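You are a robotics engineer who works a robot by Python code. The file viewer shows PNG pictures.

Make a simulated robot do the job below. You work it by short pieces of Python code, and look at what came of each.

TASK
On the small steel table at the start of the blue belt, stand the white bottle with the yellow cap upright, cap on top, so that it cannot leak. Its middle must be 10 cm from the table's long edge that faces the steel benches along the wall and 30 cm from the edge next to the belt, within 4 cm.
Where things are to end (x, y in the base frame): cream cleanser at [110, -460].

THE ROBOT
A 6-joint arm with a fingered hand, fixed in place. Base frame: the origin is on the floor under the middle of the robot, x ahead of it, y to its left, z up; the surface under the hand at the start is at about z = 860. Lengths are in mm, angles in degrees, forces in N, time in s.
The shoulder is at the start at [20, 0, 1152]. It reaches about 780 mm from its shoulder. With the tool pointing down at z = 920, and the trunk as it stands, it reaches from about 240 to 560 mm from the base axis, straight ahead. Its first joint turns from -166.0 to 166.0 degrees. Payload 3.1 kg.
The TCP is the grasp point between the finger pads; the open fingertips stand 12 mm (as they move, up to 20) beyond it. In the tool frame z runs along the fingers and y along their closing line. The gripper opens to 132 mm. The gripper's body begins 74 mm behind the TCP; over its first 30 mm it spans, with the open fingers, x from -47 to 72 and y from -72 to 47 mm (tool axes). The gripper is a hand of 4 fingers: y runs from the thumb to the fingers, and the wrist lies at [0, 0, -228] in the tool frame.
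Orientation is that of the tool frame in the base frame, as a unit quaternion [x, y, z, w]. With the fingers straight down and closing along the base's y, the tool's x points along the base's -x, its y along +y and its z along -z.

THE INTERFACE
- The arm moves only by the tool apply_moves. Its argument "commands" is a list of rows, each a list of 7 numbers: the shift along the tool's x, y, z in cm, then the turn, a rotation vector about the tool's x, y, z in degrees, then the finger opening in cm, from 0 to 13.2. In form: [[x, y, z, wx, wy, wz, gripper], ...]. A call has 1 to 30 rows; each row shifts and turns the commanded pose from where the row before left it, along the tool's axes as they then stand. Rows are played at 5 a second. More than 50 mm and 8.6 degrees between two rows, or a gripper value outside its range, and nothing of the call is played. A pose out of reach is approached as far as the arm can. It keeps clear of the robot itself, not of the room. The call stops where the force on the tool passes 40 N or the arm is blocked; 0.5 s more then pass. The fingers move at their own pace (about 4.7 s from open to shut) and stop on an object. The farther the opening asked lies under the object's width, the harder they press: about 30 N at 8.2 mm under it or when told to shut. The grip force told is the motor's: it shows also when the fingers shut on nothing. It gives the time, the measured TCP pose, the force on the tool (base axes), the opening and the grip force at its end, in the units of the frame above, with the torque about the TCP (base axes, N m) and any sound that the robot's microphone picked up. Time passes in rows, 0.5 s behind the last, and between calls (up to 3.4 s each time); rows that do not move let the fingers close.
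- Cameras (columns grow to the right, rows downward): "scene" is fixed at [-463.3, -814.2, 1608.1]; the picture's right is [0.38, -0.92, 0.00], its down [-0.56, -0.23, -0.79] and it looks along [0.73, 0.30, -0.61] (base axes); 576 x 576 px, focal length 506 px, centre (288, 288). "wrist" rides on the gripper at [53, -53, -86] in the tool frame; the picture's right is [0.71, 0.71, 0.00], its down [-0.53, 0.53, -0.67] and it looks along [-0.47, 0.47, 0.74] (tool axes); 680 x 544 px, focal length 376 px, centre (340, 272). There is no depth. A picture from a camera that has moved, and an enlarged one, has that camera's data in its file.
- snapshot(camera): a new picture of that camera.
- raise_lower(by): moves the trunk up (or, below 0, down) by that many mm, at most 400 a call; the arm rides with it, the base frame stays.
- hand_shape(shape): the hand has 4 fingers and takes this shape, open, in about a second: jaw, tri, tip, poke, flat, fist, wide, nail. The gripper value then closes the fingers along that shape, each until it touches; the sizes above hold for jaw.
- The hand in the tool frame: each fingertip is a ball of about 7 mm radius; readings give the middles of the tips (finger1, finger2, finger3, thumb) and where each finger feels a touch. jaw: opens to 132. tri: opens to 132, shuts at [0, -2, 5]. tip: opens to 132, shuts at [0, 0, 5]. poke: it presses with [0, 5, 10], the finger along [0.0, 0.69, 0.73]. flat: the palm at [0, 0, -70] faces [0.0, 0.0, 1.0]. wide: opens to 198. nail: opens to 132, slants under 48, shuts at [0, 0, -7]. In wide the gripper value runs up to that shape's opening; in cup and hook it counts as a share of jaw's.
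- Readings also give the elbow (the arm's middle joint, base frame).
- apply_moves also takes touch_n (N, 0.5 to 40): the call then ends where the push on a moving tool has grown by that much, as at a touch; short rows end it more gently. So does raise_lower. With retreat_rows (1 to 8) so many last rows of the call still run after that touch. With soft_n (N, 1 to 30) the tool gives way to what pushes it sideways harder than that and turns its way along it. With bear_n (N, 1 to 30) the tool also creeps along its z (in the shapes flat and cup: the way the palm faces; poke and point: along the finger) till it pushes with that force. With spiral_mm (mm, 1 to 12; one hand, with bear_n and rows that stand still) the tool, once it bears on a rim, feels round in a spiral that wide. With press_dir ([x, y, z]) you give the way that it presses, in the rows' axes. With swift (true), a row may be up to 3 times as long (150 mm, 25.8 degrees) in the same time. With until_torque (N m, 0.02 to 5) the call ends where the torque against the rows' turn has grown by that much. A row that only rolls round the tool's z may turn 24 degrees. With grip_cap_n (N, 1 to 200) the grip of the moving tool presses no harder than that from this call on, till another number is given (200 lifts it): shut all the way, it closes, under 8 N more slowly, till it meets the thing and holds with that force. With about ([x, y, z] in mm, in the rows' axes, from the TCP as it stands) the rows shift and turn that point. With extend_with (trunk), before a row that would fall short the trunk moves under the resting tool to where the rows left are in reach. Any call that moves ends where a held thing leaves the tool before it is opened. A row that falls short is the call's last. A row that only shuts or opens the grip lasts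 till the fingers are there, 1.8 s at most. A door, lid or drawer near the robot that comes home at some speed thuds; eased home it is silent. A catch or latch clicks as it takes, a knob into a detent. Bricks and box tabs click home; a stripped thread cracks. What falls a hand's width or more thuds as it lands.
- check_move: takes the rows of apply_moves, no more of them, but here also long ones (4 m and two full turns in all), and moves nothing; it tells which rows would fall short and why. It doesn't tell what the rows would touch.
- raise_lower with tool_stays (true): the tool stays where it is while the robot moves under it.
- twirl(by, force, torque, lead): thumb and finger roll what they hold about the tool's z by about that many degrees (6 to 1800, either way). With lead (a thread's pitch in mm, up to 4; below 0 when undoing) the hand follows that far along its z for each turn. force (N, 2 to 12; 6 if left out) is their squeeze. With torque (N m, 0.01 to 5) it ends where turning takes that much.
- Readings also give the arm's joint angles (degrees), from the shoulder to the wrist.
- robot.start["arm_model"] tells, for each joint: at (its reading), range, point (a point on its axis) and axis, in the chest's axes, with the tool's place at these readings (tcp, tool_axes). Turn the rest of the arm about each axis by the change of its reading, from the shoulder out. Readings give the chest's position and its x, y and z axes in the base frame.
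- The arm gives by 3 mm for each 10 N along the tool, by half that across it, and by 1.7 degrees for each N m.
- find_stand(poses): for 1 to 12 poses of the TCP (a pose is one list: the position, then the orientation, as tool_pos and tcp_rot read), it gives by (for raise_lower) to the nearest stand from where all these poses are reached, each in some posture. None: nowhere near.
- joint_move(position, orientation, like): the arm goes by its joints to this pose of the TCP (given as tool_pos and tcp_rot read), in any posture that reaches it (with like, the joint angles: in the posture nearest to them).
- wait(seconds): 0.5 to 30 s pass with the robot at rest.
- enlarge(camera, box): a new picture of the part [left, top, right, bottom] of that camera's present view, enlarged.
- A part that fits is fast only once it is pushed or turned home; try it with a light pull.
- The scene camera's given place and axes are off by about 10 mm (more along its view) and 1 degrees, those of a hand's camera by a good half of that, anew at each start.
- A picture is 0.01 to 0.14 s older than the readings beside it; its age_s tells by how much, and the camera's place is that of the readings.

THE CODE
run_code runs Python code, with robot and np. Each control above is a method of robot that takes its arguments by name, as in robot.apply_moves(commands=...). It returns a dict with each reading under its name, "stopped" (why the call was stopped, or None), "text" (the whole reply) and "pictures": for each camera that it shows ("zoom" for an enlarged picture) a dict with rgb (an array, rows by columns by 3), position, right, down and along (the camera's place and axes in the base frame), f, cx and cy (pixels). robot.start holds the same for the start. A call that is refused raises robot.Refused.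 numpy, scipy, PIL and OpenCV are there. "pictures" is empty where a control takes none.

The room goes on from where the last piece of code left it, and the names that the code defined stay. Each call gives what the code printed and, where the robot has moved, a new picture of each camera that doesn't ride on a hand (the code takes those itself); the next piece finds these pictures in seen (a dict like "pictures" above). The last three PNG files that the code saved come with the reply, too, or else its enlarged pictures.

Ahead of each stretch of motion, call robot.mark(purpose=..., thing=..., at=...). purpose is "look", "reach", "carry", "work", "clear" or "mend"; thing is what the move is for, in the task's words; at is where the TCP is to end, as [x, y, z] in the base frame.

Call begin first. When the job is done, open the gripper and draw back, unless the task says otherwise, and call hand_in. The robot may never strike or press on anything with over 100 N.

Request:
begin()

```text
The code runs in /workdir/runs/start0.
time: 0.0
tool_pos: [380.2, -255.9, 1170.0]
tcp_rot: [0.0, 1.0, -0.001, -0.001]
contact_force: [0.5, 0.3, -0.5]
ft_torque: [-0.01, 0.01, 0.05]
finger_gap: 131.9
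grasp_force: 0.1
shape: jaw
fingertips: [[72.4, -0.8, 4.4], [0.2, 71.9, 5.1], [-71.9, -0.2, 4.5], [0.4, -71.8, 4.6]]
joint angles: [35.6, 31.1, 0.0, 60.1, 0.0, 88.8, -125.6]
elbow: [157.6, -99.4, 1369.4]
trunk travel left (down, up): [-277.0, 108.0]
chest position: [-0.0, 0.9, 1152.4]
chest axes: [[1.0, 0.0, -0.001], [0.0, 1.0, 0.0], [0.001, 0.0, 1.0]]
at 0 s; pictures: scene
```

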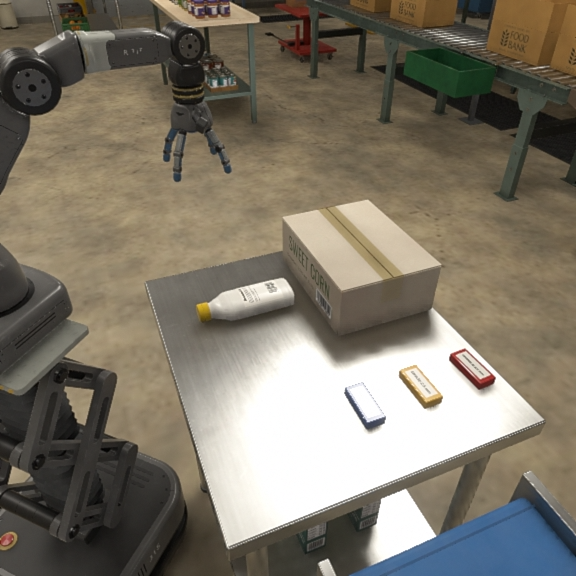

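```python
import json
from PIL import Image
s=robot.start
print({k:v for k,v in s.items() if k!='pictures'})
for k,p in s['pictures'].items(): print(k,{a:b for a,b in p.items() if a!='rgb'})
w=robot.snapshot(camera='wrist'); print(w['text'])
W0=w['pictures']['wrist']; print({a:b for a,b in W0.items() if a!='rgb'})
Image.fromarray(W0['rgb']).save('w0.png')
z=robot.enlarge(camera='scene',box=[180,240,310,370]); Z0=z['pictures']['zoom']; print({a:b for a,b in Z0.items() if a!='rgb'})
Image.fromarray(Z0['rgb']).save('z0.png')
S0=s['pictures']['scene']
Image.fromarray(S0['rgb']).resize((1152,1152),Image.LANCZOS).save('s0.png')
```

```text
{'stopped': None, 'text': 'time: 0.0\ntool_pos: [380.2, -255.9, 1170.0]\ntcp_rot: [0.0, 1.0, -0.001, -0.001]\ncontact_force: [0.5, 0.3, -0.5]\nft_torque: [-0.01, 0.01, 0.05]\nfinger_gap: 131.9\ngrasp_force: 0.1\nshape: jaw\nfingertips: [[72.4, -0.8, 4.4], [0.2, 71.9, 5.1], [-71.9, -0.2, 4.5], [0.4, -71.8, 4.6]]\njoint angles: [35.6, 31.1, 0.0, 60.1, 0.0, 88.8, -125.6]\nelbow: [157.6, -99.4, 1369.4]\ntrunk travel left (down, up): [-277.0, 108.0]\nchest position: [-0.0, 0.9, 1152.4]\nchest axes: [[1.0, 0.0, -0.001], [0.0, 1.0, 0.0], [0.001, 0.0, 1.0]]', 'time': 0.0, 'tool_pos': [380.2, -255.9, 1170.0], 'tcp_rot': [0.0, 1.0, -0.001, -0.001], 'contact_force': [0.5, 0.3, -0.5], 'ft_torque': [-0.01, 0.01, 0.05], 'finger_gap': 131.9, 'grasp_force': 0.1, 'shape': 'jaw', 'fingertips': [[72.4, -0.8, 4.4], [0.2, 71.9, 5.1], [-71.9, -0.2, 4.5], [0.4, -71.8, 4.6]], 'joint angles': [35.6, 31.1, 0.0, 60.1, 0.0, 88.8, -125.6], 'elbow': [157.6, -99.4, 1369.4], 'trunk travel left (down, up)': [-277.0, 108.0], 'chest position': [-0.0, 0.9, 1152.4], 'chest axes': [[1.0, 0.0, -0.001], [0.0, 1.0, 0.0], [0.001, 0.0, 1.0]], 'arm_model': {'at': [35.6, 31.09, 0.0, 60.1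, 0.0, 88.82, -125.6], 'range': [[-164.0, 164.0], [-84.0, 118.0], [0.0, 0.0], [2.0, 147.0], [-164.0, 164.0], [-115.0, 115.0], [-172.0, 172.0]], 'point': [[19.0, 0.0, -150.4], [18.8, -0.1, 0.7], [53.3, -24.8, 71.3], [157.3, -99.4, 218.8], [228.2, -150.1, 250.6], [377.6, -257.1, 247.0], [377.7, -257.1, 177.0]], 'axis': [[0.001, 0.0, -1.0], [0.5822, 0.8131, 0.0006], [0.0, 0.0, 0.0], [0.5822, 0.8131, 0.0006], [0.8129, -0.582, -0.0198], [0.5822, 0.8131, 0.0006], [0.001, 0.0, -1.0]], 'slides': [False, False, False, False, False, False, False], 'tcp': [377.8, -257.1, 19.1], 'tool_axes': [[-1.0, 0.0001, -0.001], [0.0001, 1.0, 0.0], [0.001, 0.0, -1.0]]}}
scene {'position': array([-463.3, -814.2, 1608.1]), 'right': array([ 0.3825, -0.9239,  0.    ]), 'down': array([-0.5626, -0.2329, -0.7933]), 'along': array([ 0.7329,  0.3034, -0.6089]), 'f': 506.2, 'cx': 288.0, 'cy': 288.0, 'age_s': 0.096}
wrist {'position': array([ 327.4, -310.6, 1255.3]), 'right': array([-7.070e-01,  7.073e-01, -1.000e-04]), 'down': array([0.5272, 0.527 , 0.6666]), 'along': array([ 0.4715,  0.4712, -0.7455]), 'f': 376.1, 'cx': 340.0, 'cy': 272.0, 'age_s': 0.101}
taken
{'position': array([ 327.4, -310.6, 1255.3]), 'right': array([-7.070e-01,  7.073e-01, -1.000e-04]), 'down': array([0.5272, 0.527 , 0.6666]), 'along': array([ 0.4715,  0.4712, -0.7455]), 'f': 376.1, 'cx': 340.0, 'cy': 272.0, 'age_s': 0.101}
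{'position': array([-463.3, -814.2, 1608.1]), 'right': array([ 0.3825, -0.9239,  0.    ]), 'down': array([-0.5626, -0.2329, -0.7933]), 'along': array([ 0.7329,  0.3034, -0.6089]), 'f': 2242.8, 'cx': 478.5, 'cy': 212.7, 'age_s': 0.096}
at 0 s; pictures: w0.png, z0.png, s0.png
```

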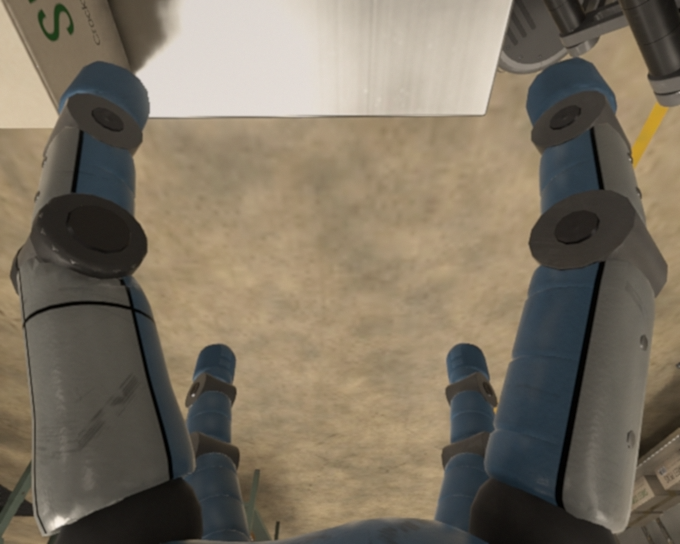

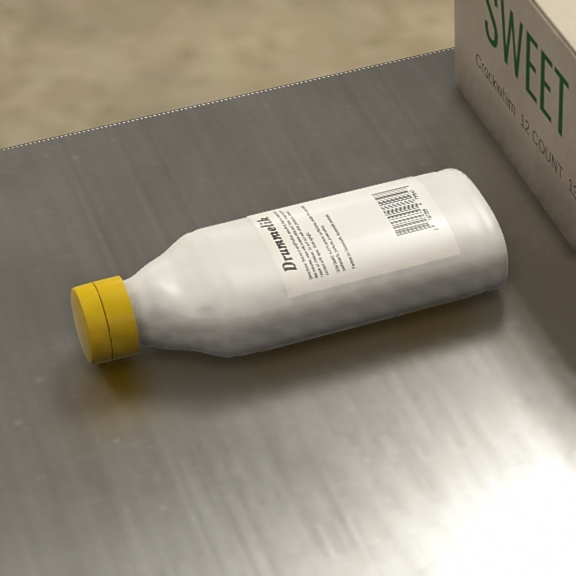

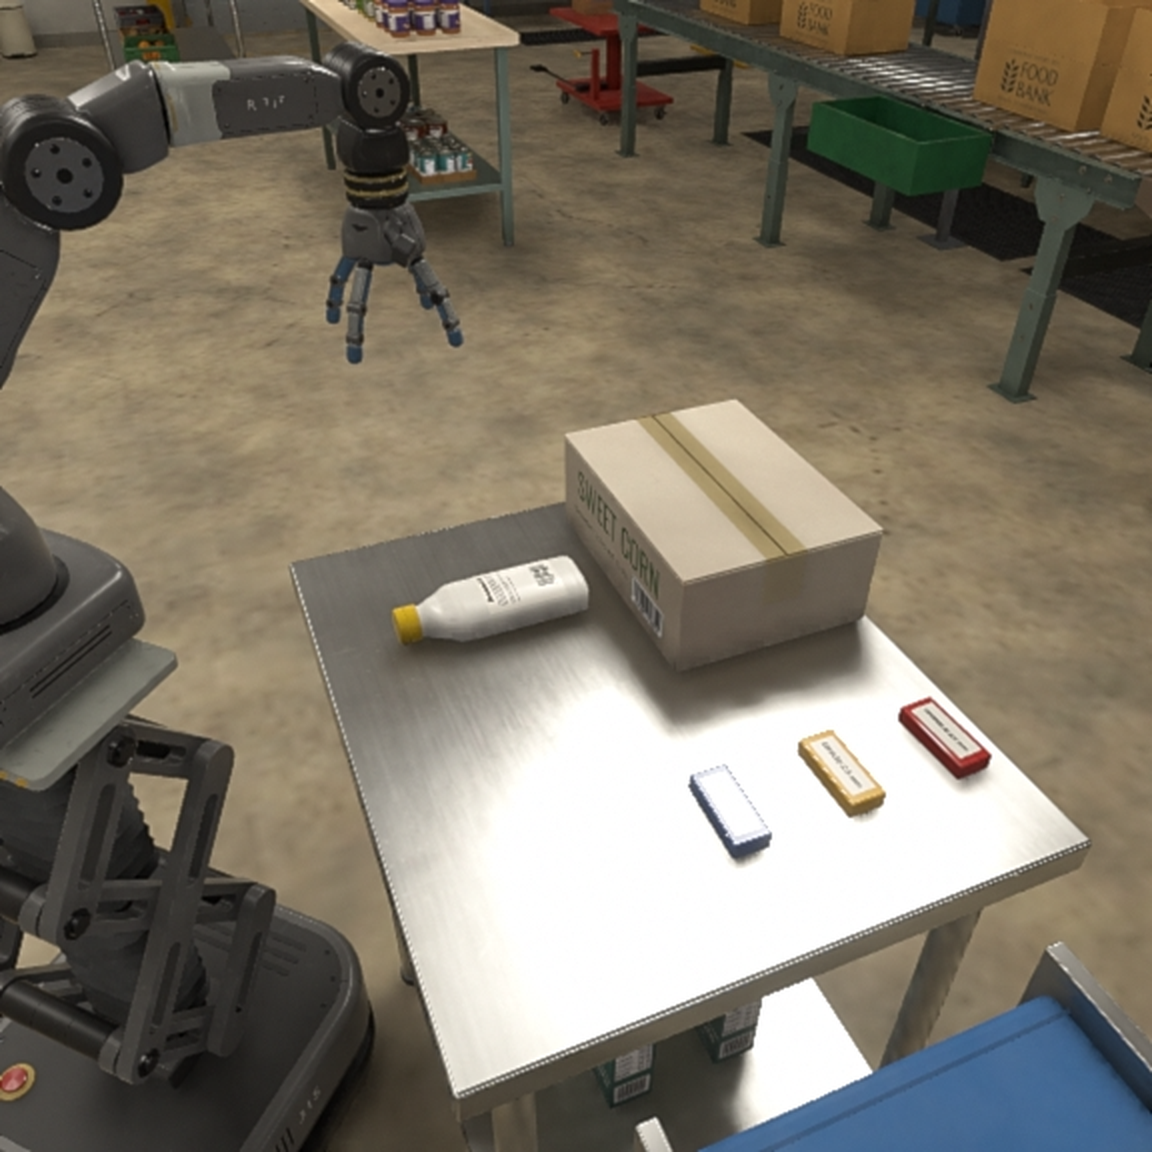

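```python
def ray(P,u,v):
    d=np.array(P['along'])+np.array(P['right'])*(u-P['cx'])/P['f']+np.array(P['down'])*(v-P['cy'])/P['f']
    return np.array(P['position'],float),d/np.linalg.norm(d)
def onz(P,u,v,z):
    o,d=ray(P,u,v); return o+d*(z-o[2])/d[2]
def proj(P,X):
    r=np.array(X,float)-P['position']; a=r@P['along']
    return np.stack([P['cx']+P['f']*(r@P['right'])/a,P['cy']+P['f']*(r@P['down'])/a],-1)
np.set_printoptions(precision=1,suppress=True)
C=[onz(S0,u/2,v/2,860) for u,v in [(292,566),(459,1099),(1090,842)]]
print(C,np.linalg.norm(C[0]-C[1]),np.linalg.norm(C[1]-C[2]))
print('wrist corner',onz(W0,486,115,860),onz(W0,150,118,860),onz(W0,510,5,860))
for n,(u,v,zz) in dict(captop=(82,325,882),capb=(125,316,882),bot=(490,225,882),bot1=(463,170,890),bot2=(506,288,870)).items(): print(n,onz(Z0,u,v,zz))
print('box',[onz(S0,u/2,v/2,860) for u,v in [(567,522),(677,670),(862,620)]])
for zz in [950,970,990]: print('boxtop',[onz(S0,u/2,v/2,zz) for u,v in [(566,436),(683,582),(882,531),(737,401)]])
print('small',[onz(S0,u/2,v/2,870) for u,v in [(730,808),(841,770),(945,735)]])
print(proj(S0,[110,-460,860]))
for i,b in enumerate([[150,90,250,190],[186,275,250,339],[245,265,309,329]]):
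    z=robot.enlarge(camera='scene',box=b)['pictures']['zoom']; globals()['Za%d'%i]=z
    Image.fromarray(z['rgb']).save('za%d.png'%i); print(z['f'],z['cx'],z['cy'])
```

```text
[array([ 322.3, -111.1,  860. ]), array([-171. , -601.3,  860. ]), array([  250. , -1021.8,   860. ])] 695.3971240649876 594.9977478571344
wrist corner [ 318.5 -107.6  860. ] [ 565.3 -350.2  860. ] [ 255.3 -175.4  860. ]
captop [ 249.9 -304.8  882. ]
capb [ 264.2 -321.1  882. ]
bot [ 403.1 -462.1  882. ]
bot1 [ 432.8 -434.2  890. ]
bot2 [ 371.4 -484.1  870. ]
box [array([ 539.5, -386.4,  860. ]), array([ 324.5, -606.4,  860. ]), array([ 486.1, -776.7,  860. ])]
boxtop [array([ 600.5, -359.7,  950. ]), array([ 362.5, -595. ,  950. ]), array([ 538.8, -774.6,  950. ]), array([ 779.6, -539.8,  950. ])]
boxtop [array([ 568.1, -373.5,  970. ]), array([ 337.4, -601.7,  970. ]), array([ 508.4, -775.8,  970. ]), array([ 741.8, -548.1,  970. ])]
boxtop [array([ 535.8, -387.4,  990. ]), array([ 312.3, -608.3,  990. ]), array([ 477.9, -777. ,  990. ]), array([ 704. , -556.4,  990. ])]
small [array([ 154.8, -712. ,  870. ]), array([ 240.2, -797.8,  870. ]), array([ 325.6, -884.6,  870. ])]
[232.4 385. ]
2915.6 794.9 1140.5
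4555.7 918.0 117.0
4555.7 387.0 207.0
at 0 s; pictures: za0.png, za1.png, za2.png
```

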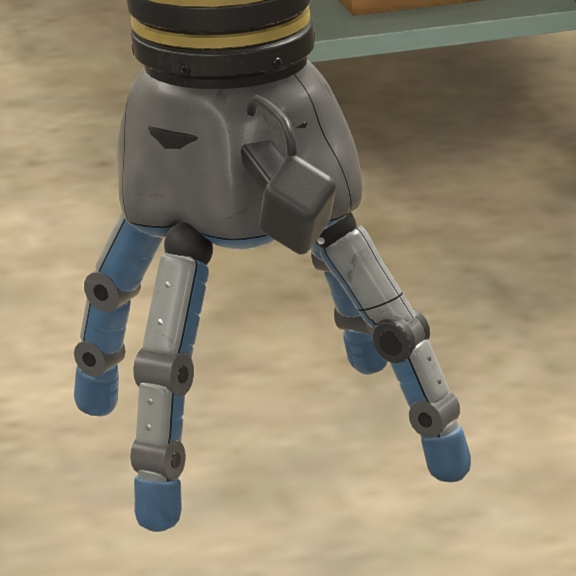

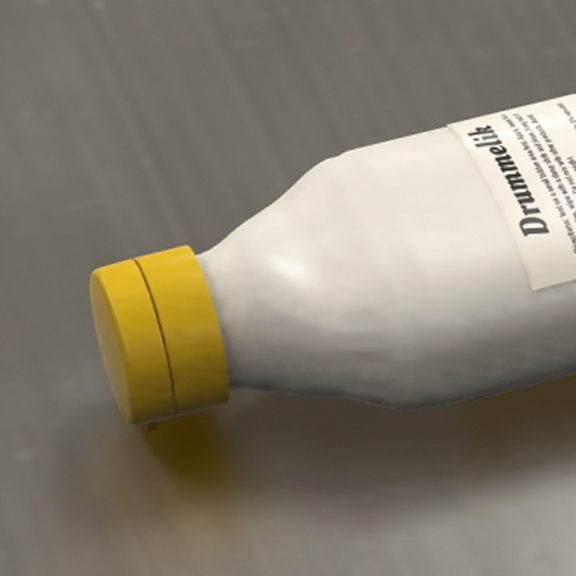

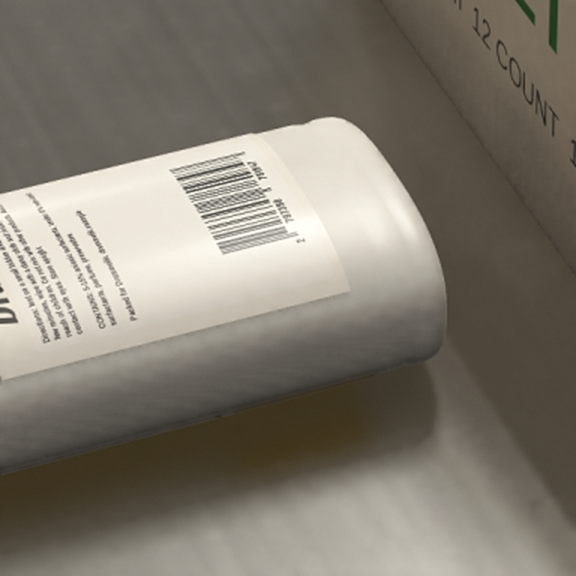

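```python
from scipy.spatial.transform import Rotation as Rot, Slerp
from scipy.optimize import least_squares
import cv2
R0=Rot.from_quat(s['tcp_rot']); p0=np.array(s['tool_pos'])
tips=p0+R0.apply(s['fingertips']); print(proj(Za0,tips)); print(proj(W0,tips))
# finger joints: triangulate in the finger's plane
def inplane(P,u,v,pt,n):
    o,d=ray(P,u,v); return o+d*((pt-o)@n)/(d@n)
for nm,uv in dict(root=(340,232),j1=(402,335),j2=(434,413),tipc=(449,461),end=(452,482)).items():
    print('thumb',nm,R0.inv().apply(inplane(Za0,*uv,p0,np.array([1.,0,0]))-p0))
Zb=robot.enlarge(camera='scene',box=[192,250,300,358])['pictures']['zoom']
Image.fromarray(Zb['rgb']).resize((1152,1152),Image.LANCZOS).save('zb.png')
print(Zb['f'],Zb['cx'],Zb['cy'])
```

```text
[[155.4 522.5]
 [ 93.4 412.4]
 [360.2 368.8]
 [437.2 474.1]]
[[575.8  83.1]
 [469.6 356.4]
 [216.9 357.6]
 [118.8  86.4]]
thumb root [  0.2 -41.4 -78.5]
thumb j1 [  0.1 -62.2 -45.1]
thumb j2 [  0.  -72.3 -18.3]
thumb tipc [  0.  -76.8  -1.1]
thumb end [ -0.  -77.4   6.8]
2699.7 512.0 202.7
at 0 s; pictures: zb.png
```

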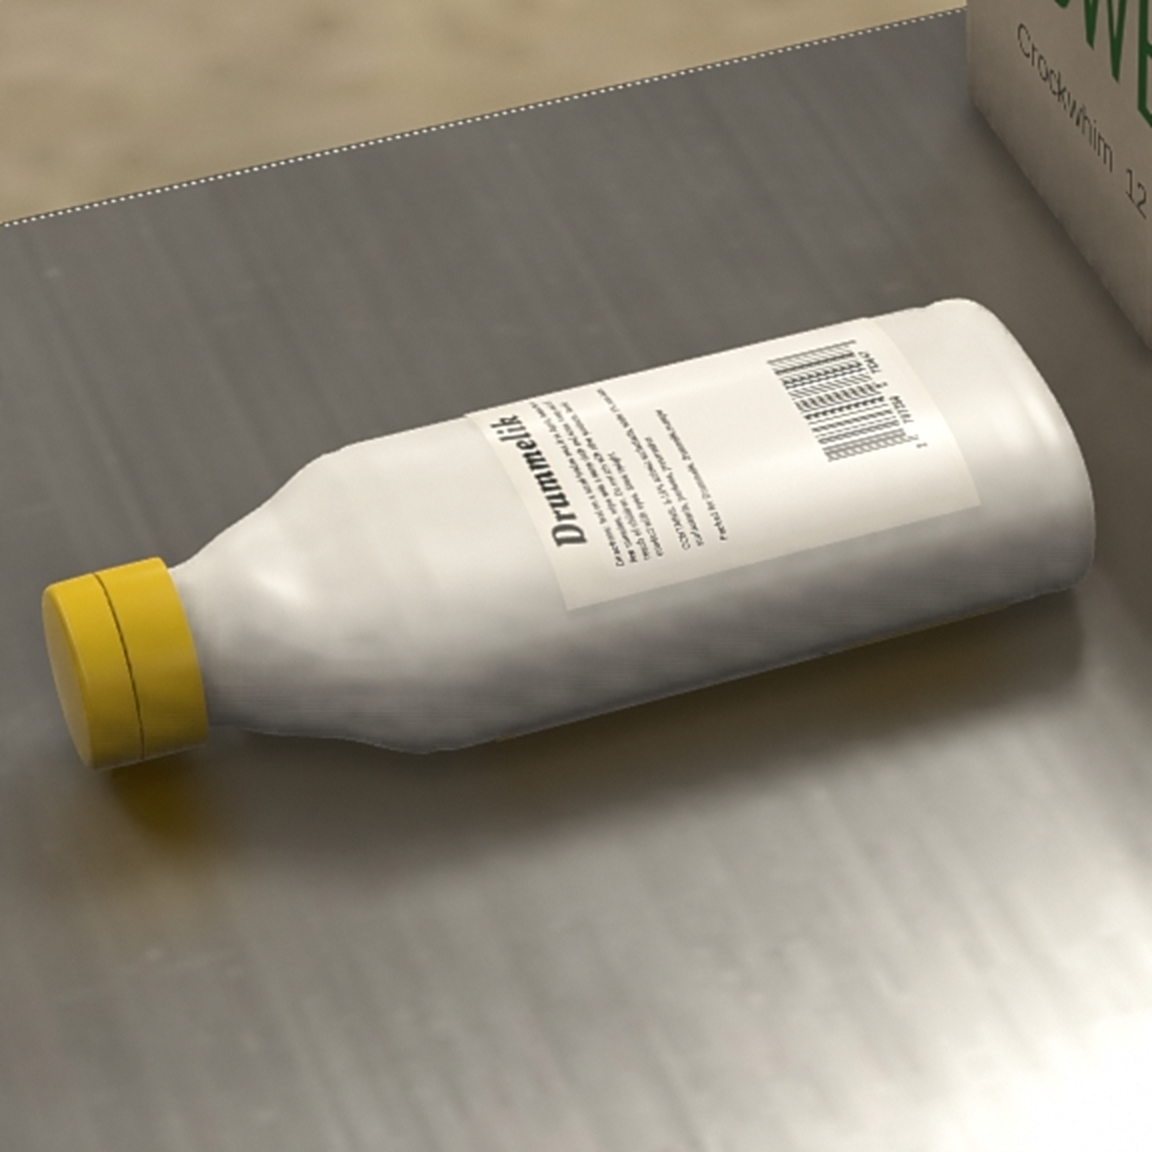

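```python
AM=s['arm_model']
def fk(q,trunk=0,pts=False):
    R=Rot.identity(); t=np.zeros(3); P=[]
    for i in range(7):
        ax=np.array(AM['axis'][i]); pt=np.array(AM['point'][i])
        P.append(R.apply(pt)+t)
        if np.linalg.norm(ax)<.5: continue
        r=Rot.from_rotvec(ax/np.linalg.norm(ax)*np.radians(q[i]-AM['at'][i]))
        t=t+R.apply(pt-r.apply(pt)); R=R*r
    off=np.array([1.5,0.9,1152+trunk])
    p=R.apply(AM['tcp'])+t+off; Rt=R*Rot.from_matrix(np.array(AM['tool_axes']).T)
    return (p,Rt,np.array(P)+off) if pts else (p,Rt)
idx=[0,1,3,4,5,6]
def ik(p,R,q0,trunk=0):
    def f(x):
        q=np.zeros(7); q[idx]=x; a,b=fk(q,trunk); return np.r_[a-p,200*(b*R.inv()).as_rotvec()]
    r=least_squares(f,np.array(q0)[idx]); q=np.zeros(7); q[idx]=r.x; return q,np.linalg.norm(r.fun)
cap=np.array([-1,1,0])/2**.5
pg=np.array([342,-400,882.])
def upright(Rg,az,cap=cap):
    d=np.array([np.cos(np.radians(az)),np.sin(np.radians(az)),0]); zz=np.array([0,0,1.])
    A=np.c_[cap,-zz,np.cross(cap,-zz)]; B=np.c_[zz,d,np.cross(zz,d)]
    return Rot.from_matrix(B@A.T)*Rg
for yaw in [0,-90,90]:
    Rg=Rot.from_euler('z',yaw,degrees=True)*R0
    q=np.array(s['joint angles']); q[6]-=yaw
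    qg,e=ik(pg,Rg,q); print('yaw',yaw,'cam',Rg.apply([53,-53,0]),qg,round(e,1))
    for az in [-150,-135,-120,-105]:
        Rf=upright(Rg,az); sl=Slerp([0,1],Rot.concatenate([Rg,Rf])); q=qg
        for t in np.linspace(0,1,12):
            q,e=ik(pg*(1-t)+t*np.array([110,-460,950])+[0,0,70*np.sin(np.pi*t)],sl(t),q)
        P=fk(q,0,True)[2]
        print('   az',az,q,round(e,1),'turn',round(np.degrees((Rf*Rg.inv()).magnitude())),'elbow',P[3],'wrist',P[5])
```

```text
yaw 0 cam [-53.  -53.    0.2] [  51.2   67.9    0.    54.3   -0.2   57.9 -141.1] 0.0
   az -150 [  50.4  133.2    0.   -38.2  -89.2   99.4 -219.9] 0.0 turn 112 elbow [ 133.4 -135.7  940.2] wrist [ 307.  -345.4  950. ]
   az -135 [  50.1   74.1    0.    87.7  -95.    88.4 -153.2] 0.0 turn 120 elbow [ 195.6 -209.  1196.1] wrist [ 270.7 -298.4  950. ]
   az -120 [  52.4   70.1    0.   103.7 -112.4   87.7 -140.8] 0.0 turn 129 elbow [ 184.8 -212.8 1215.1] wrist [ 223.4 -262.3  950. ]
   az -105 [  58.4   68.6    0.   115.5 -133.5   92.8 -132.1] 0.0 turn 139 elbow [ 160.5 -227.6 1222. ] wrist [ 168.3 -239.7  950. ]
yaw -90 cam [-53.   53.    0.2] [ 51.3  68.1   0.   53.8  -0.1  58.3 -51.2] 0.0
   az -150 [  50.4  133.     0.   -37.7  -89.3   99.6 -129.7] 0.0 turn 112 elbow [ 133.8 -136.3  940.8] wrist [ 307.4 -346.1  949.3]
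   az -135 [ 50.1  74.3   0.   87.3 -94.9  88.6 -63.4] 0.0 turn 120 elbow [ 195.7 -209.  1195.2] wrist [ 271.2 -298.9  949.3]
   az -120 [  52.3   70.2    0.   103.5 -112.2   87.8  -50.9] 0.0 turn 129 elbow [ 185.1 -212.8 1214.3] wrist [ 224.  -262.7  949.3]
   az -105 [  58.3   68.7    0.   115.3 -133.3   92.9  -42.2] 0.0 turn 139 elbow [ 160.9 -227.4 1221.3] wrist [ 169.  -239.9  949.3]
yaw 90 cam [ 53.  -53.    0.2] [  51.3   67.7    0.    54.7   -0.    57.5 -231.2] 0.0
   az -150 [  50.4   81.4    0.    66.1  -81.8   95.  -257.1] 0.0 turn 112 elbow [ 196.6 -212.4 1160.7] wrist [ 307.3 -346.   950.7]
   az -135 [  50.1   74.     0.    87.6  -94.8   88.3 -243.4] 0.0 turn 120 elbow [ 195.5 -208.9 1196.5] wrist [ 271.1 -298.8  950.7]
   az -120 [  52.3   69.9    0.   103.7 -112.2   87.5 -230.9] 0.0 turn 129 elbow [ 184.9 -212.6 1215.6] wrist [ 223.9 -262.6  950.7]
   az -105 [  58.4   68.4    0.   115.5 -133.3   92.5 -222.2] 0.0 turn 139 elbow [ 160.7 -227.2 1222.7] wrist [ 169.  -239.9  950.7]
at 0 s; pictures: none, as the robot has not moved
```

```python
from scipy.spatial import ConvexHull
def sd_poly(pts,Q):
    h=ConvexHull(pts); return (Q@h.equations[:,:2].T+h.equations[:,2]).max(1)
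th=np.linspace(0,2*np.pi,120,endpoint=False)
def ring(o,ex,ey,ez,h,a,b,n):
    c,s_=np.cos(th),np.sin(th)
    return o+ez*h+np.outer(a*np.sign(c)*abs(c)**(2/n),ex)+np.outer(b*np.sign(s_)*abs(s_)**(2/n),ey)
bodyQ=np.array([(470,412),(600,381),(740,348),(865,318),(960,298),(990,313),(1030,358),(1065,415),(1088,475),(1095,530),(1090,572),(1070,590),(950,620),(830,652),(700,686),(560,724),(480,744)])/2
capQ=np.array([(42,600),(52,583),(100,570),(158,557),(43,630),(55,690),(75,745),(95,768),(145,759),(203,745),(207,700),(195,630),(175,578)])/2
def model(x,zt=856):
    ox,oy,az,a,b,n,L,rc,hc=x
    ez=np.array([np.cos(az),np.sin(az),0]); ey=np.array([0,0,1.]); ex=np.cross(ey,ez); o=np.array([ox,oy,zt+b])
    body=np.vstack([ring(o,ex,ey,ez,0,a-4,b-4,n),ring(o,ex,ey,ez,5,a,b,n),ring(o,ex,ey,ez,150,a,b,n)])
    cp=np.vstack([ring(o,ex,ey,ez,L,rc-1,rc-1,2),ring(o,ex,ey,ez,L-1.5,rc,rc,2),ring(o,ex,ey,ez,L-hc,rc,rc,2)])
    return body,cp
def f(x):
    b,c=model(x); return np.r_[sd_poly(proj(Zb,b),bodyQ),sd_poly(proj(Zb,c),capQ)]
r=least_squares(f,[403,-462,np.radians(135),38,26,2.5,215,20,24]); print(r.x,np.degrees(r.x[2]),r.fun)
Rg=R0
for az in [-135,-125]:
    Rf=upright(Rg,az); sl=Slerp([0,1],Rot.concatenate([Rg,Rf])); q=np.array([51,68,0,54,0,58,-141.])
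    for t in np.linspace(0,1,9):
        q,e=ik(pg*(1-t)+t*np.array([110,-460,950])+[0,0,70*np.sin(np.pi*t)],sl(t),q); print(az,q)
```

```text
[ 402.5 -457.4    2.4   41.6   24.8    2.3  216.6   20.1   25.1] 134.7606310673415 [ 0.5  0.3 -0.1 -0.2 -0.4 -0.1  0.2  0.5 -0.1 -1.4  1.6 -0.  -0.7 -0.3
 -0.3  0.4 -0.1 -0.5 -0.2  0.3 -0.3  0.5  1.  -0.3 -1.2  0.4  0.8 -0.6
  0.9 -0.3]
-135 [  51.2   67.9    0.    54.3   -0.2   57.9 -141.1]
-135 [  49.8   69.1    0.    45.1  -10.5   73.3 -144.8]
-135 [  48.3   70.7    0.    38.4  -20.6   85.1 -151.6]
-135 [  46.9   70.3    0.    39.2  -31.2   90.5 -158.5]
-135 [  45.7   68.1    0.    47.6  -42.3   90.2 -162.7]
-135 [  45.2   66.3    0.    59.   -53.9   87.7 -163.6]
-135 [  45.4   66.4    0.    70.4  -66.4   85.4 -161.7]
-135 [  46.8   69.     0.    80.3  -80.1   85.2 -157.6]
-135 [  50.1   74.1    0.    87.7  -95.    88.4 -153.2]
-125 [  51.2   67.9    0.    54.3   -0.2   57.9 -141.1]
-125 [  49.5   67.8    0.    47.6  -11.5   71.3 -144.7]
-125 [  47.6   67.4    0.    45.1  -22.4   80.4 -150.8]
-125 [  45.9   65.5    0.    49.4  -33.8   83.6 -156.3]
-125 [  44.6   62.8    0.    59.   -45.8   82.7 -159.1]
-125 [  44.1   61.1    0.    70.7  -58.9   80.4 -158.6]
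-125 [  44.5   61.6    0.    82.3  -73.3   79.  -154.9]
-125 [  46.7   65.     0.    92.   -89.2   80.9 -149.4]
-125 [  51.3   71.1    0.    98.9 -106.2   87.2 -144.7]
at 0 s; pictures: none, as the robot has not moved
```

```python
def pose(r): return np.array(r['tool_pos'],float),Rot.from_quat(r['tcp_rot'])
def rows_from(p,R,poses):
    out=[]
    for pn,Rn,g in poses:
        d=R.inv().apply(pn-p)/10; w=np.degrees((R.inv()*Rn).as_rotvec())
        out.append([*map(float,d),*map(float,w),float(g)]); p,R=pn,Rn
    return out
def ease(t): return t*t*(3-2*t)
def line(p,R,p1,R1,g0,g1,n):
    sl=Slerp([0,1],Rot.concatenate([R,R1]))
    return [(p+(np.array(p1)-p)*ease(t),sl(min(1,ease(t))),g0+(g1-g0)*t) for t in np.linspace(0,1,n+1)[1:]]
Rdown=Rot.from_quat([0,1,0,0])
pre=np.array([340,-395,985.])
robot.mark(purpose='reach',thing='white bottle with the yellow cap',at=[340,-395,882])
r=robot.hand_shape(shape='wide'); print(r['text'])
p,R=pose(r)
rows=rows_from(p,R,line(p,R,pre,Rdown,17.0,17.0,10))
r=robot.apply_moves(commands=rows); print(r['text'])
W1=robot.snapshot(camera='wrist')['pictures']['wrist']
Image.fromarray(W1['rgb']).resize((1360,1088),Image.LANCZOS).save('w1.png')
```

```text
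time: 0.9
tool_pos: [380.5, -256.2, 1169.9]
tcp_rot: [0.0, 1.0, -0.001, -0.001]
contact_force: [0.5, -0.9, 0.1]
ft_torque: [0.01, 0.04, 0.02]
finger_gap: 195.5
grasp_force: 0.0
shape: wide
fingertips: [[104.1, -0.4, -17.3], [0.0, 104.1, -16.8], [-103.4, 0.7, -17.2], [0.2, -103.7, -17.0]]
joint angles: [35.6, 31.3, 0.0, 59.8, 0.0, 89.0, -125.6]
elbow: [157.4, -103.1, 1370.0]
trunk travel left (down, up): [-277.0, 108.0]
chest position: [-0.0, 0.9, 1152.4]
chest axes: [[1.0, 0.0, -0.001], [0.0, 1.0, 0.0], [0.001, 0.0, 1.0]]
time: 4.0
tool_pos: [338.5, -395.2, 985.8]
tcp_rot: [0.0, 1.0, -0.001, -0.001]
contact_force: [-0.4, -0.3, 0.2]
ft_torque: [0.0, -0.01, -0.05]
finger_gap: 169.1
grasp_force: 0.1
shape: wide
fingertips: [[90.7, 0.2, -6.7], [-0.3, 89.3, -6.3], [-90.9, -0.1, -7.2], [0.1, -92.1, -8.2]]
joint angles: [51.0, 54.8, 0.0, 56.9, -0.1, 68.3, -141.0]
elbow: [173.7, -188.7, 1283.9]
joints allow a turn about the tool's z of: [310.0, -30.0]
trunk travel left (down, up): [-277.0, 108.0]
chest position: [-0.1, 0.4, 1152.4]
chest axes: [[1.0, 0.0, -0.001], [0.0, 1.0, 0.0004], [0.001, -0.0004, 1.0]]
at 4 s; pictures: scene, w1.png
```

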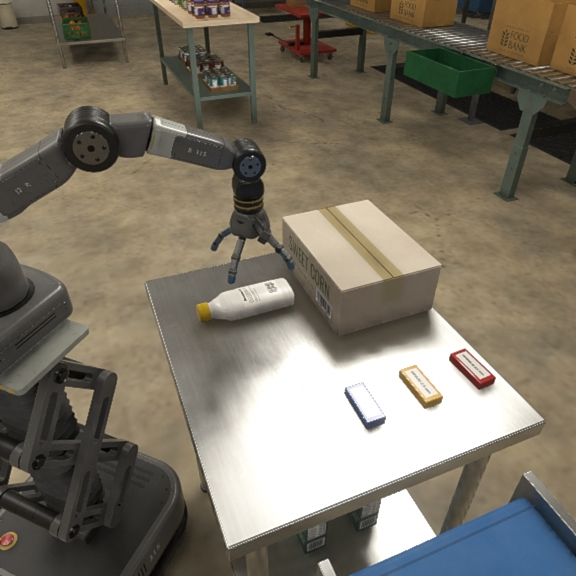

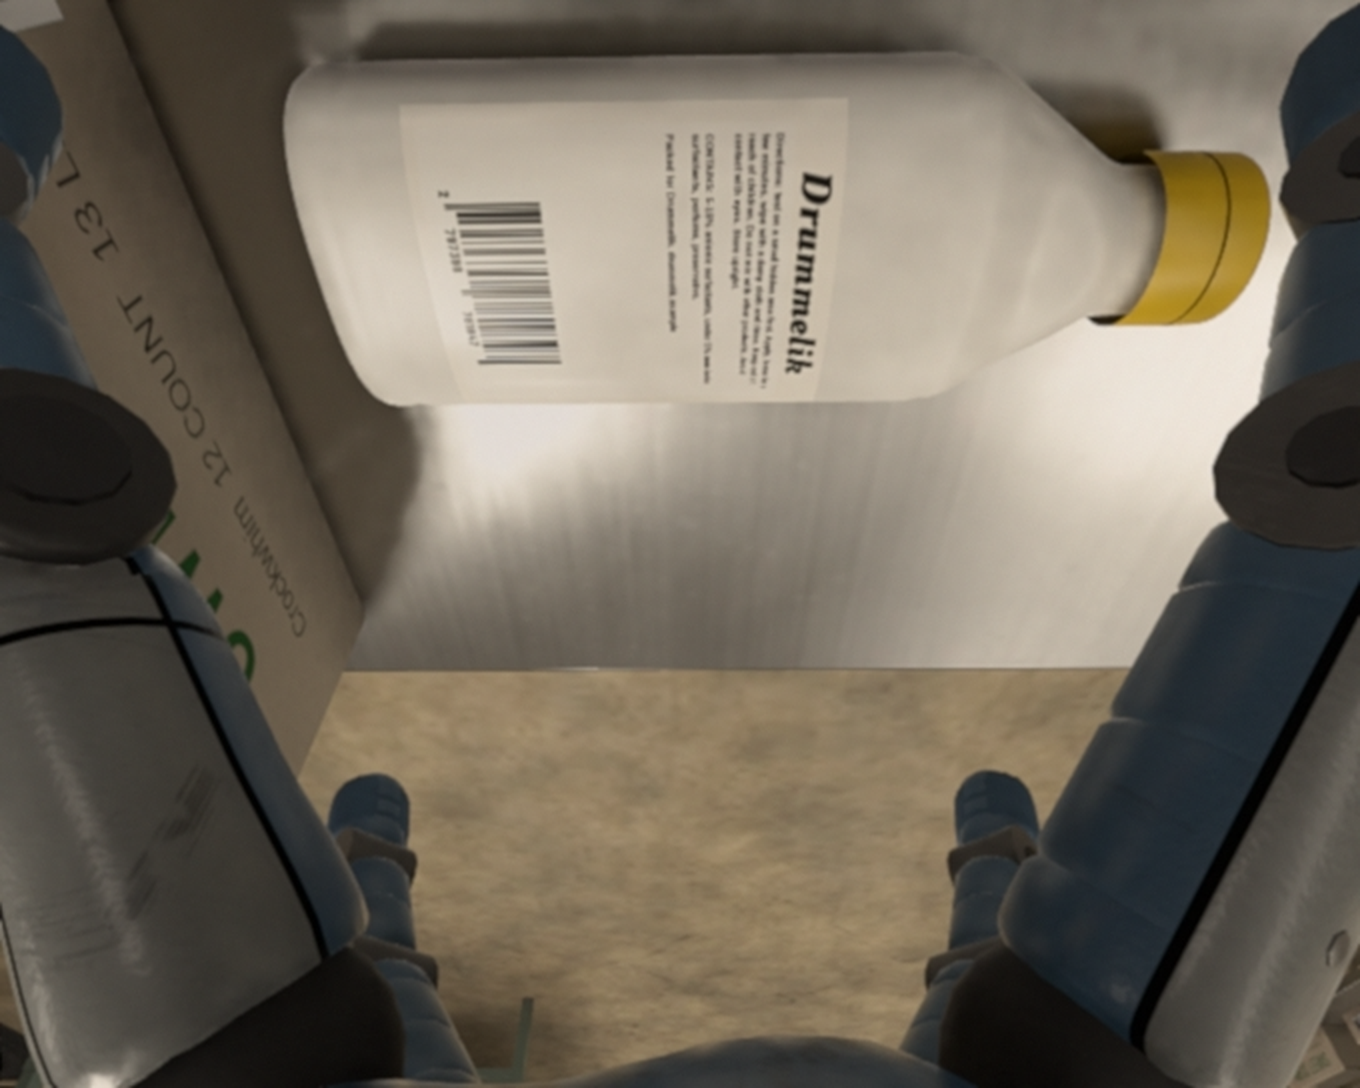

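```python
bodyW=np.array([(360,61),(600,57),(800,53),(940,51),(310,68),(290,90),(284,130),(293,200),(320,290),(350,365),(372,395),(400,405),(600,403),(800,401),(890,400)])/2
capW=np.array([(1150,151),(1200,151),(1240,154),(1262,175),(1270,210),(1262,255),(1240,298),(1212,320),(1170,324),(1120,324)])/2
e1=np.array([1,1,0])/2**.5; e2=np.array([-1,1,0])/2**.5
for zt in [850,855,860,865]:
    print(zt,'edge',onz(W0,340,116.5,zt)@e1,onz(W1,340,334.5,zt)@e1,onz(Zb,250,56,zt)@e1)
for zt in [856,860]:
    def f(x):
        b,c=model(x[:9],zt); return np.r_[(sd_poly(proj(Zb,b)+x[9:11],bodyQ)),sd_poly(proj(Zb,c)+x[9:11],capQ),sd_poly(proj(W1,b),bodyW),sd_poly(proj(W1,c),capW)]
    q=least_squares(f,[403,-462,np.radians(135),38,26,2.5,215,20,24,0,0]); print(zt,q.x,np.degrees(q.x[2]),q.fun)
    fit=q.x
print('box foot',onz(W1,182,302,860)@e2,onz(W1,60,15,860)@e2,'bottle bottom',np.r_[fit[:2],0]@e2)
print('shoulder',(onz(W1,485,28,885)-np.r_[fit[:2],0])@e2,(onz(W1,467,198,895)-np.r_[fit[:2],0])@e2)
p,R=pose(r); print(proj(W1,p+R.apply(r['fingertips']))*2)
```

```text
850 edge 154.13127953985042 161.3843990330686 169.2444838671601
855 edge 152.37638334424332 155.16243311189166 162.17039471775382
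860 edge 150.62148714863616 148.94046719071474 155.09630556834762
865 edge 148.86659095302898 142.71850126953782 148.0222164189413
856 [ 394.6 -457.4    2.4   40.3   25.9    2.3  215.2   20.1   24.9    6.3
   -9.6] 135.24720189041383 [ 0.4 -0.2 -1.1 -1.6 -2.1 -1.7 -1.1 -0.3  0.  -0.1  3.5  1.4  0.2  0.1
 -0.3 -0.1 -0.8 -0.4  1.3  1.7  0.9  0.3  0.7 -0.5 -2.8 -1.6 -0.9 -1.
  0.9  0.1 -2.  -0.8  0.6  1.1 -1.3  0.3  0.2  0.4 -0.2  0.5  2.4  0.9
  0.5  0.1 -0.2  1.2  1.   0.2  0.1  0.3  0.3  1.   0.2 -1.5 -1.6]
860 [ 394.6 -458.1    2.4   39.4   22.7    3.   215.5   19.9   24.8    5.9
   -8.9] 135.23525159154343 [ 0.3 -0.3 -1.1 -1.6 -1.5 -0.5  1.1  0.2 -1.  -0.3  2.9  1.4  0.4  0.3
 -0.1  0.1 -0.6 -0.1  1.2  1.7  0.9  0.7  1.1 -0.1 -2.1 -1.  -0.4 -0.9
  0.9  0.1 -1.4 -0.1  1.3  1.9 -1.7 -0.9 -1.7  0.6  1.1  0.5  1.5  0.8
  0.3 -0.1 -0.4  1.   0.9 -0.1 -0.6 -0.4 -0.2  0.7  0.1 -1.2 -1.3]
box foot -647.8816031979821 -650.5781871678128 bottle bottom -602.9496716245335
shoulder 144.57220373324319 151.47265522995787
[[1423.    32.3]
 [ 997.9  789.5]
 [ 365.5  797.6]
 [ -72.1   19.9]]
at 4 s; pictures: none, as the robot has not moved
```

```python
ax=np.array([np.cos(np.radians(135.1)),np.sin(np.radians(135.1)),0])
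pg=np.array([394.6,-458,0])+88*ax; pg[2]=879; print(pg)
robot.mark(purpose='reach',thing='white bottle with the yellow cap',at=[float(round(v)) for v in pg])
p,R=pose(r)
rows=rows_from(p,R,line(p,R,pg,Rdown,17.0,15.4,8))
r=robot.apply_moves(commands=rows); print(r['text'])
if r['stopped'] is None and np.linalg.norm(r['contact_force'])<3 and np.linalg.norm(np.array(r['tool_pos'])-pg)<4:
    r=robot.apply_moves(commands=[[0,0,0,0,0,0,10.0]]*3); print(r['text'])
W2=robot.snapshot(camera='wrist')['pictures']['wrist']
Image.fromarray(W2['rgb']).save('w2.png')
Z2=robot.enlarge(camera='scene',box=[185,220,310,345])['pictures']['zoom']; Image.fromarray(Z2['rgb']).save('z2.png')
```

```text
[ 332.3 -395.9  879. ]
time: 6.0
tool_pos: [333.3, -394.7, 878.9]
tcp_rot: [0.0, 1.0, 0.003, 0.002]
contact_force: [0.4, 0.0, 0.5]
ft_torque: [0.01, -0.03, 0.0]
finger_gap: 152.3
grasp_force: 0.0
shape: wide
fingertips: [[82.6, 0.4, -0.2], [0.2, 85.0, -1.2], [-83.0, 0.0, -1.0], [0.3, -84.1, -1.1]]
joint angles: [51.9, 65.4, 0.0, 59.9, 0.5, 54.8, -142.2]
elbow: [182.9, -206.3, 1237.1]
joints allow a turn about the tool's z of: [310.0, -30.0]
trunk travel left (down, up): [-277.0, 108.0]
chest position: [1.2, -0.4, 1150.6]
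chest axes: [[1.0, 0.0, -0.001], [0.0, 1.0, 0.0005], [0.001, -0.0005, 1.0]]
time: 8.1
tool_pos: [333.0, -395.2, 878.8]
tcp_rot: [0.0, 1.0, 0.003, 0.002]
contact_force: [-0.7, -1.8, 0.1]
mean force: [-1.24, -0.78, 0.52]
ft_torque: [-0.02, 0.0, 0.0]
finger_gap: 109.5
grasp_force: 29.8
shape: wide
fingertips: [[64.3, -0.6, 4.5], [0.2, 53.1, 6.5], [-53.7, -0.5, 6.9], [-0.1, -66.4, 5.5]]
touch: [[62.2, 1.8, 0.0], [2.0, 50.4, 3.3], [-52.5, -2.5, 4.6], [-2.5, -62.2, -12.4]]
joint angles: [51.9, 65.4, 0.0, 59.8, 0.4, 54.8, -142.2]
elbow: [182.9, -206.3, 1237.1]
joints allow a turn about the tool's z of: [310.0, -30.0]
trunk travel left (down, up): [-277.0, 108.0]
chest position: [1.0, -0.7, 1150.6]
chest axes: [[1.0, 0.0, -0.0008], [0.0, 1.0, 0.0007], [0.0008, -0.0007, 1.0]]
at 8 s; pictures: scene, w2.png, z2.png
```

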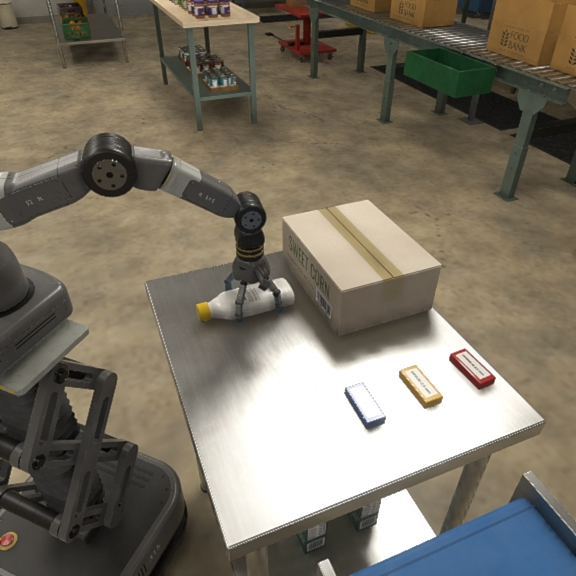

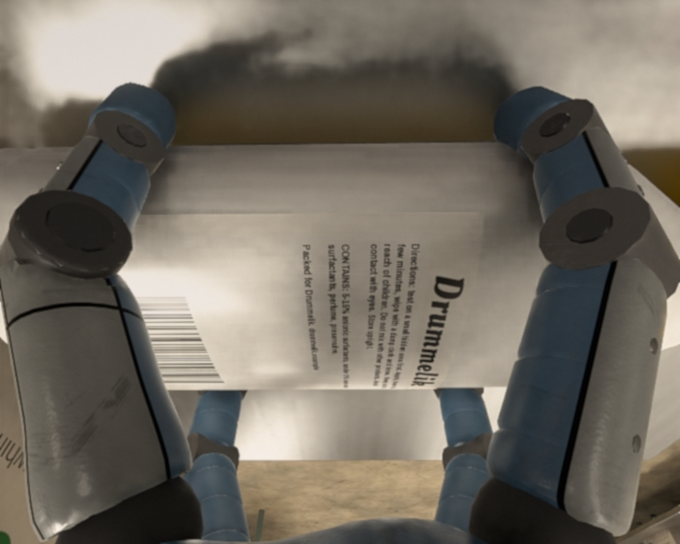

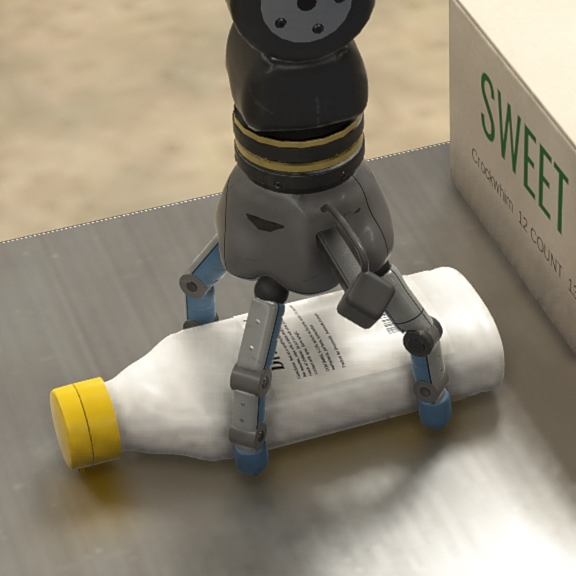

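```python
pG,RG=pose(r); rG=r
robot.mark(purpose='carry',thing='white bottle with the yellow cap',at=[110,-460,947])
p,R=pose(r)
rows=rows_from(p,R,line(p,R,p+[-8,-2,50],R,10,10,5))
r=robot.apply_moves(commands=rows); print(r['text'])
W3=robot.snapshot(camera='wrist')['pictures']['wrist']
Image.fromarray(W3['rgb']).save('w3.png')
Z3=robot.enlarge(camera='scene',box=[180,205,305,330])['pictures']['zoom']; Image.fromarray(Z3['rgb']).save('z3.png')
```

```text
time: 9.6
tool_pos: [326.2, -398.3, 927.8]
tcp_rot: [0.0, 1.0, 0.003, 0.003]
contact_force: [-0.6, 0.7, -7.0]
ft_torque: [-0.02, -0.06, -0.01]
finger_gap: 109.9
grasp_force: 30.2
shape: wide
fingertips: [[63.3, -0.6, 5.5], [0.2, 53.1, 6.5], [-53.7, -0.5, 6.9], [-0.1, -66.4, 5.5]]
touch: [[61.9, 2.6, -0.9], [1.7, 50.8, 4.5], [-53.1, -1.2, 3.6], [-2.5, -61.7, -12.4]]
joint angles: [52.7, 58.3, 0.0, 62.6, 0.5, 59.0, -142.9]
elbow: [172.0, -201.8, 1267.5]
joints allow a turn about the tool's z of: [310.0, -30.0]
trunk travel left (down, up): [-277.0, 108.0]
chest position: [1.4, -1.0, 1151.9]
chest axes: [[1.0, 0.0, -0.0014], [0.0, 1.0, 0.0009], [0.0014, -0.0009, 1.0]]
at 10 s; pictures: scene, w3.png, z3.png
```

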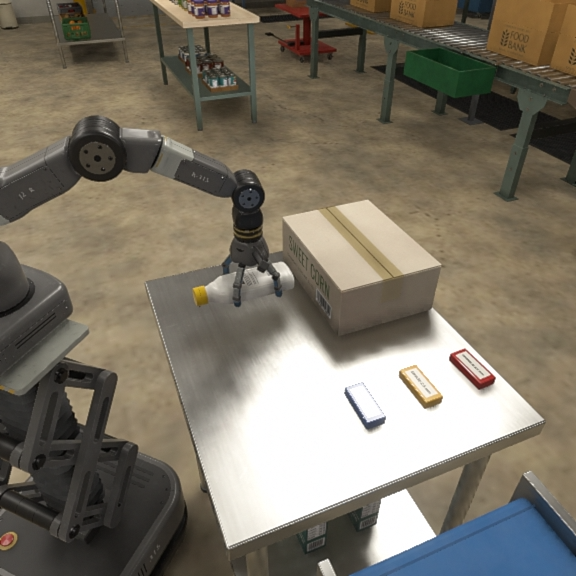

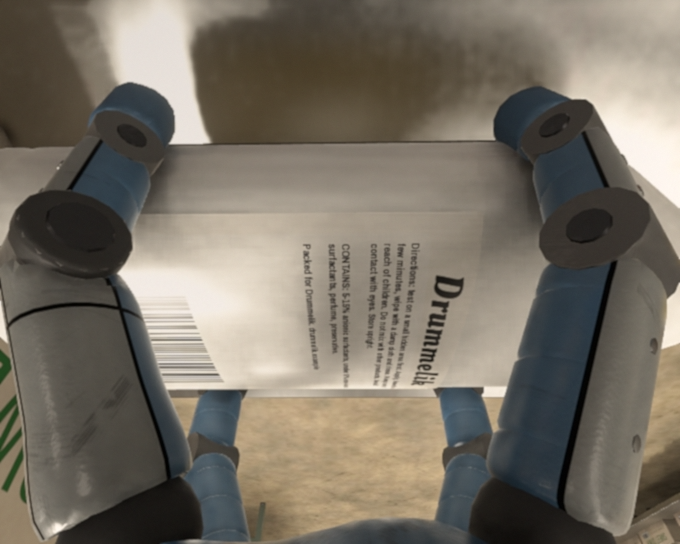

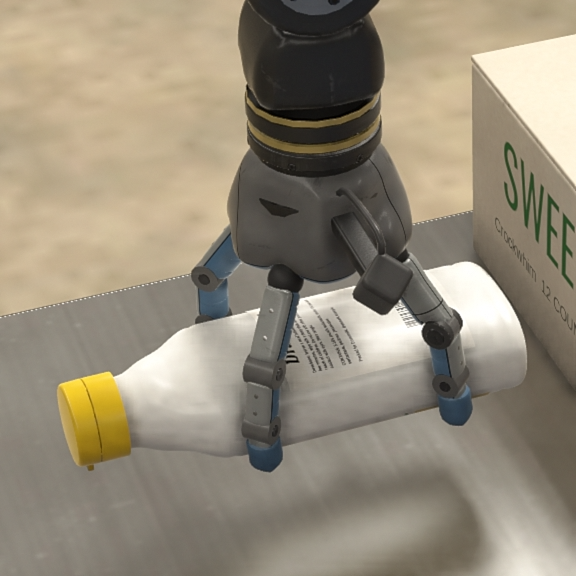

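```python
Rf=upright(RG,-128,ax)
c_tool=np.array([3,-3,-4.])   # bottle axis at grip height, tool frame
pf=np.array([110,-460,0])-Rf.apply(c_tool); pf[2]=970
p,R=pose(r); sl=Slerp([0,1],Rot.concatenate([R,Rf]))
def trap(t,a=.25):
    v=1/(1-a)
    return v*t*t/(2*a) if t<a else (1-v*(1-t)**2/(2*a) if t>1-a else v*(t-a/2))
poses=[]; q=np.array(r['joint angles'])
b,c=model([394.6,-458,np.radians(135.1),40,25,2.6,216,20,25],859); BT=RG.inv().apply(np.vstack([b,c])-pG)
for t in np.linspace(0,1,23)[1:]:
    u=trap(t); P=p+(pf-p)*u+[0,0,32*np.sin(np.pi*u)]; poses.append((P,sl(min(u,1)),10.0))
    q,e=ik(P,poses[-1][1],q); B=P+poses[-1][1].apply(BT)
    print(P,q,'low %.0f boxgap %.0f'%(B[:,2].min()-860,(B@e2).min()+648),fk(q,0,True)[2][5])
rows=rows_from(p,R,poses)
print(robot.check_move(commands=rows)['text'])
```

```text
[ 325.  -398.6  928.6] [  52.7   59.4    0.    60.9   -0.    60.1 -143.1] low 48 boxgap 48 [ 325.8 -399.9 1156.5]
[ 321.3 -399.7  930.9] [  52.5   59.7    0.    59.7   -1.6   61.9 -143.3] low 49 boxgap 49 [ 328.7 -400.4 1158.7]
[ 315.2 -401.4  934.9] [  52.1   60.3    0.    57.9   -4.1   64.7 -143.9] low 50 boxgap 50 [ 333.4 -401.  1162. ]
[ 306.6 -403.8  940.3] [  51.5   61.1    0.    55.4   -7.6   68.4 -145. ] low 51 boxgap 53 [ 339.9 -401.1 1165.7]
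[ 295.6 -406.9  947. ] [  50.8   62.1    0.    52.8  -11.9   72.7 -146.7] low 52 boxgap 57 [ 347.8 -400.3 1168.8]
[ 282.5 -410.6  954.7] [  49.9   63.1    0.    50.5  -17.    77.  -149.2] low 53 boxgap 63 [ 356.4 -397.7 1169.9]
[ 269.  -414.3  961.8] [  48.9   63.8    0.    49.5  -22.3   80.2 -151.9] low 53 boxgap 69 [ 363.7 -393.4 1168.1]
[ 255.6 -418.1  968.1] [  48.1   64.1    0.    50.   -27.7   82.3 -154.4] low 52 boxgap 77 [ 369.4 -387.6 1163.2]
[ 242.1 -421.9  973.5] [  47.2   64.     0.    52.   -33.3   83.2 -156.6] low 50 boxgap 85 [ 372.9 -380.5 1155.5]
[ 228.7 -425.6  977.8] [  46.5   63.6    0.    55.2  -39.    83.4 -158.2] low 49 boxgap 95 [ 374.1 -372.3 1144.9]
[ 215.2 -429.4  980.9] [  45.9   63.     0.    59.3  -44.8   82.9 -159.2] low 46 boxgap 106 [ 372.6 -363.1 1131.8]
[ 201.7 -433.2  982.9] [  45.5   62.5    0.    64.   -50.8   82.1 -159.5] low 43 boxgap 116 [ 368.3 -353.1 1116.2]
[ 188.3 -436.9  983.7] [  45.2   62.1    0.    69.2  -57.1   81.3 -159.1] low 39 boxgap 128 [ 361.1 -342.7 1098.7]
[ 174.8 -440.7  983.5] [  45.2   62.     0.    74.4  -63.6   80.6 -158.1] low 36 boxgap 140 [ 350.7 -332.1 1079.4]
[ 161.4 -444.5  982.3] [  45.5   62.3    0.    79.7  -70.5   80.3 -156.6] low 32 boxgap 152 [ 337.2 -321.4 1059. ]
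[ 147.9 -448.2  980.2] [  46.1   62.9    0.    84.8  -77.6   80.6 -154.6] low 29 boxgap 165 [ 320.6 -311.  1037.8]
[ 134.8 -451.9  977.6] [  47.1   64.     0.    89.5  -84.9   81.5 -152.4] low 26 boxgap 178 [ 301.3 -301.4 1016.8]
[ 123.8 -455.   975. ] [  48.3   65.1    0.    93.1  -91.1   83.  -150.6] low 24 boxgap 189 [ 283.  -293.8  999.4]
[ 115.2 -457.4  972.9] [  49.5   66.2    0.    95.8  -96.1   84.6 -149.3] low 23 boxgap 198 [ 267.4 -288.3  986.1]
[ 109.1 -459.1  971.3] [  50.5   67.1    0.    97.6  -99.8   85.9 -148.4] low 22 boxgap 204 [ 255.6 -284.6  976.9]
[ 105.4 -460.2  970.3] [  51.2   67.7    0.    98.6 -102.    86.8 -147.9] low 22 boxgap 207 [ 248.2 -282.6  971.5]
[ 104.2 -460.5  970. ] [  51.5   67.9    0.    98.9 -102.8   87.2 -147.8] low 22 boxgap 208 [ 245.7 -281.9  969.7]
every row is in reach
fingertips at the last pose, as now bent (base frame): [[135.0, -492.0, 1016.0], [70.0, -441.0, 1008.0], [69.0, -441.0, 933.0], [136.0, -493.0, 924.0]]
at 10 s; pictures: scene
```

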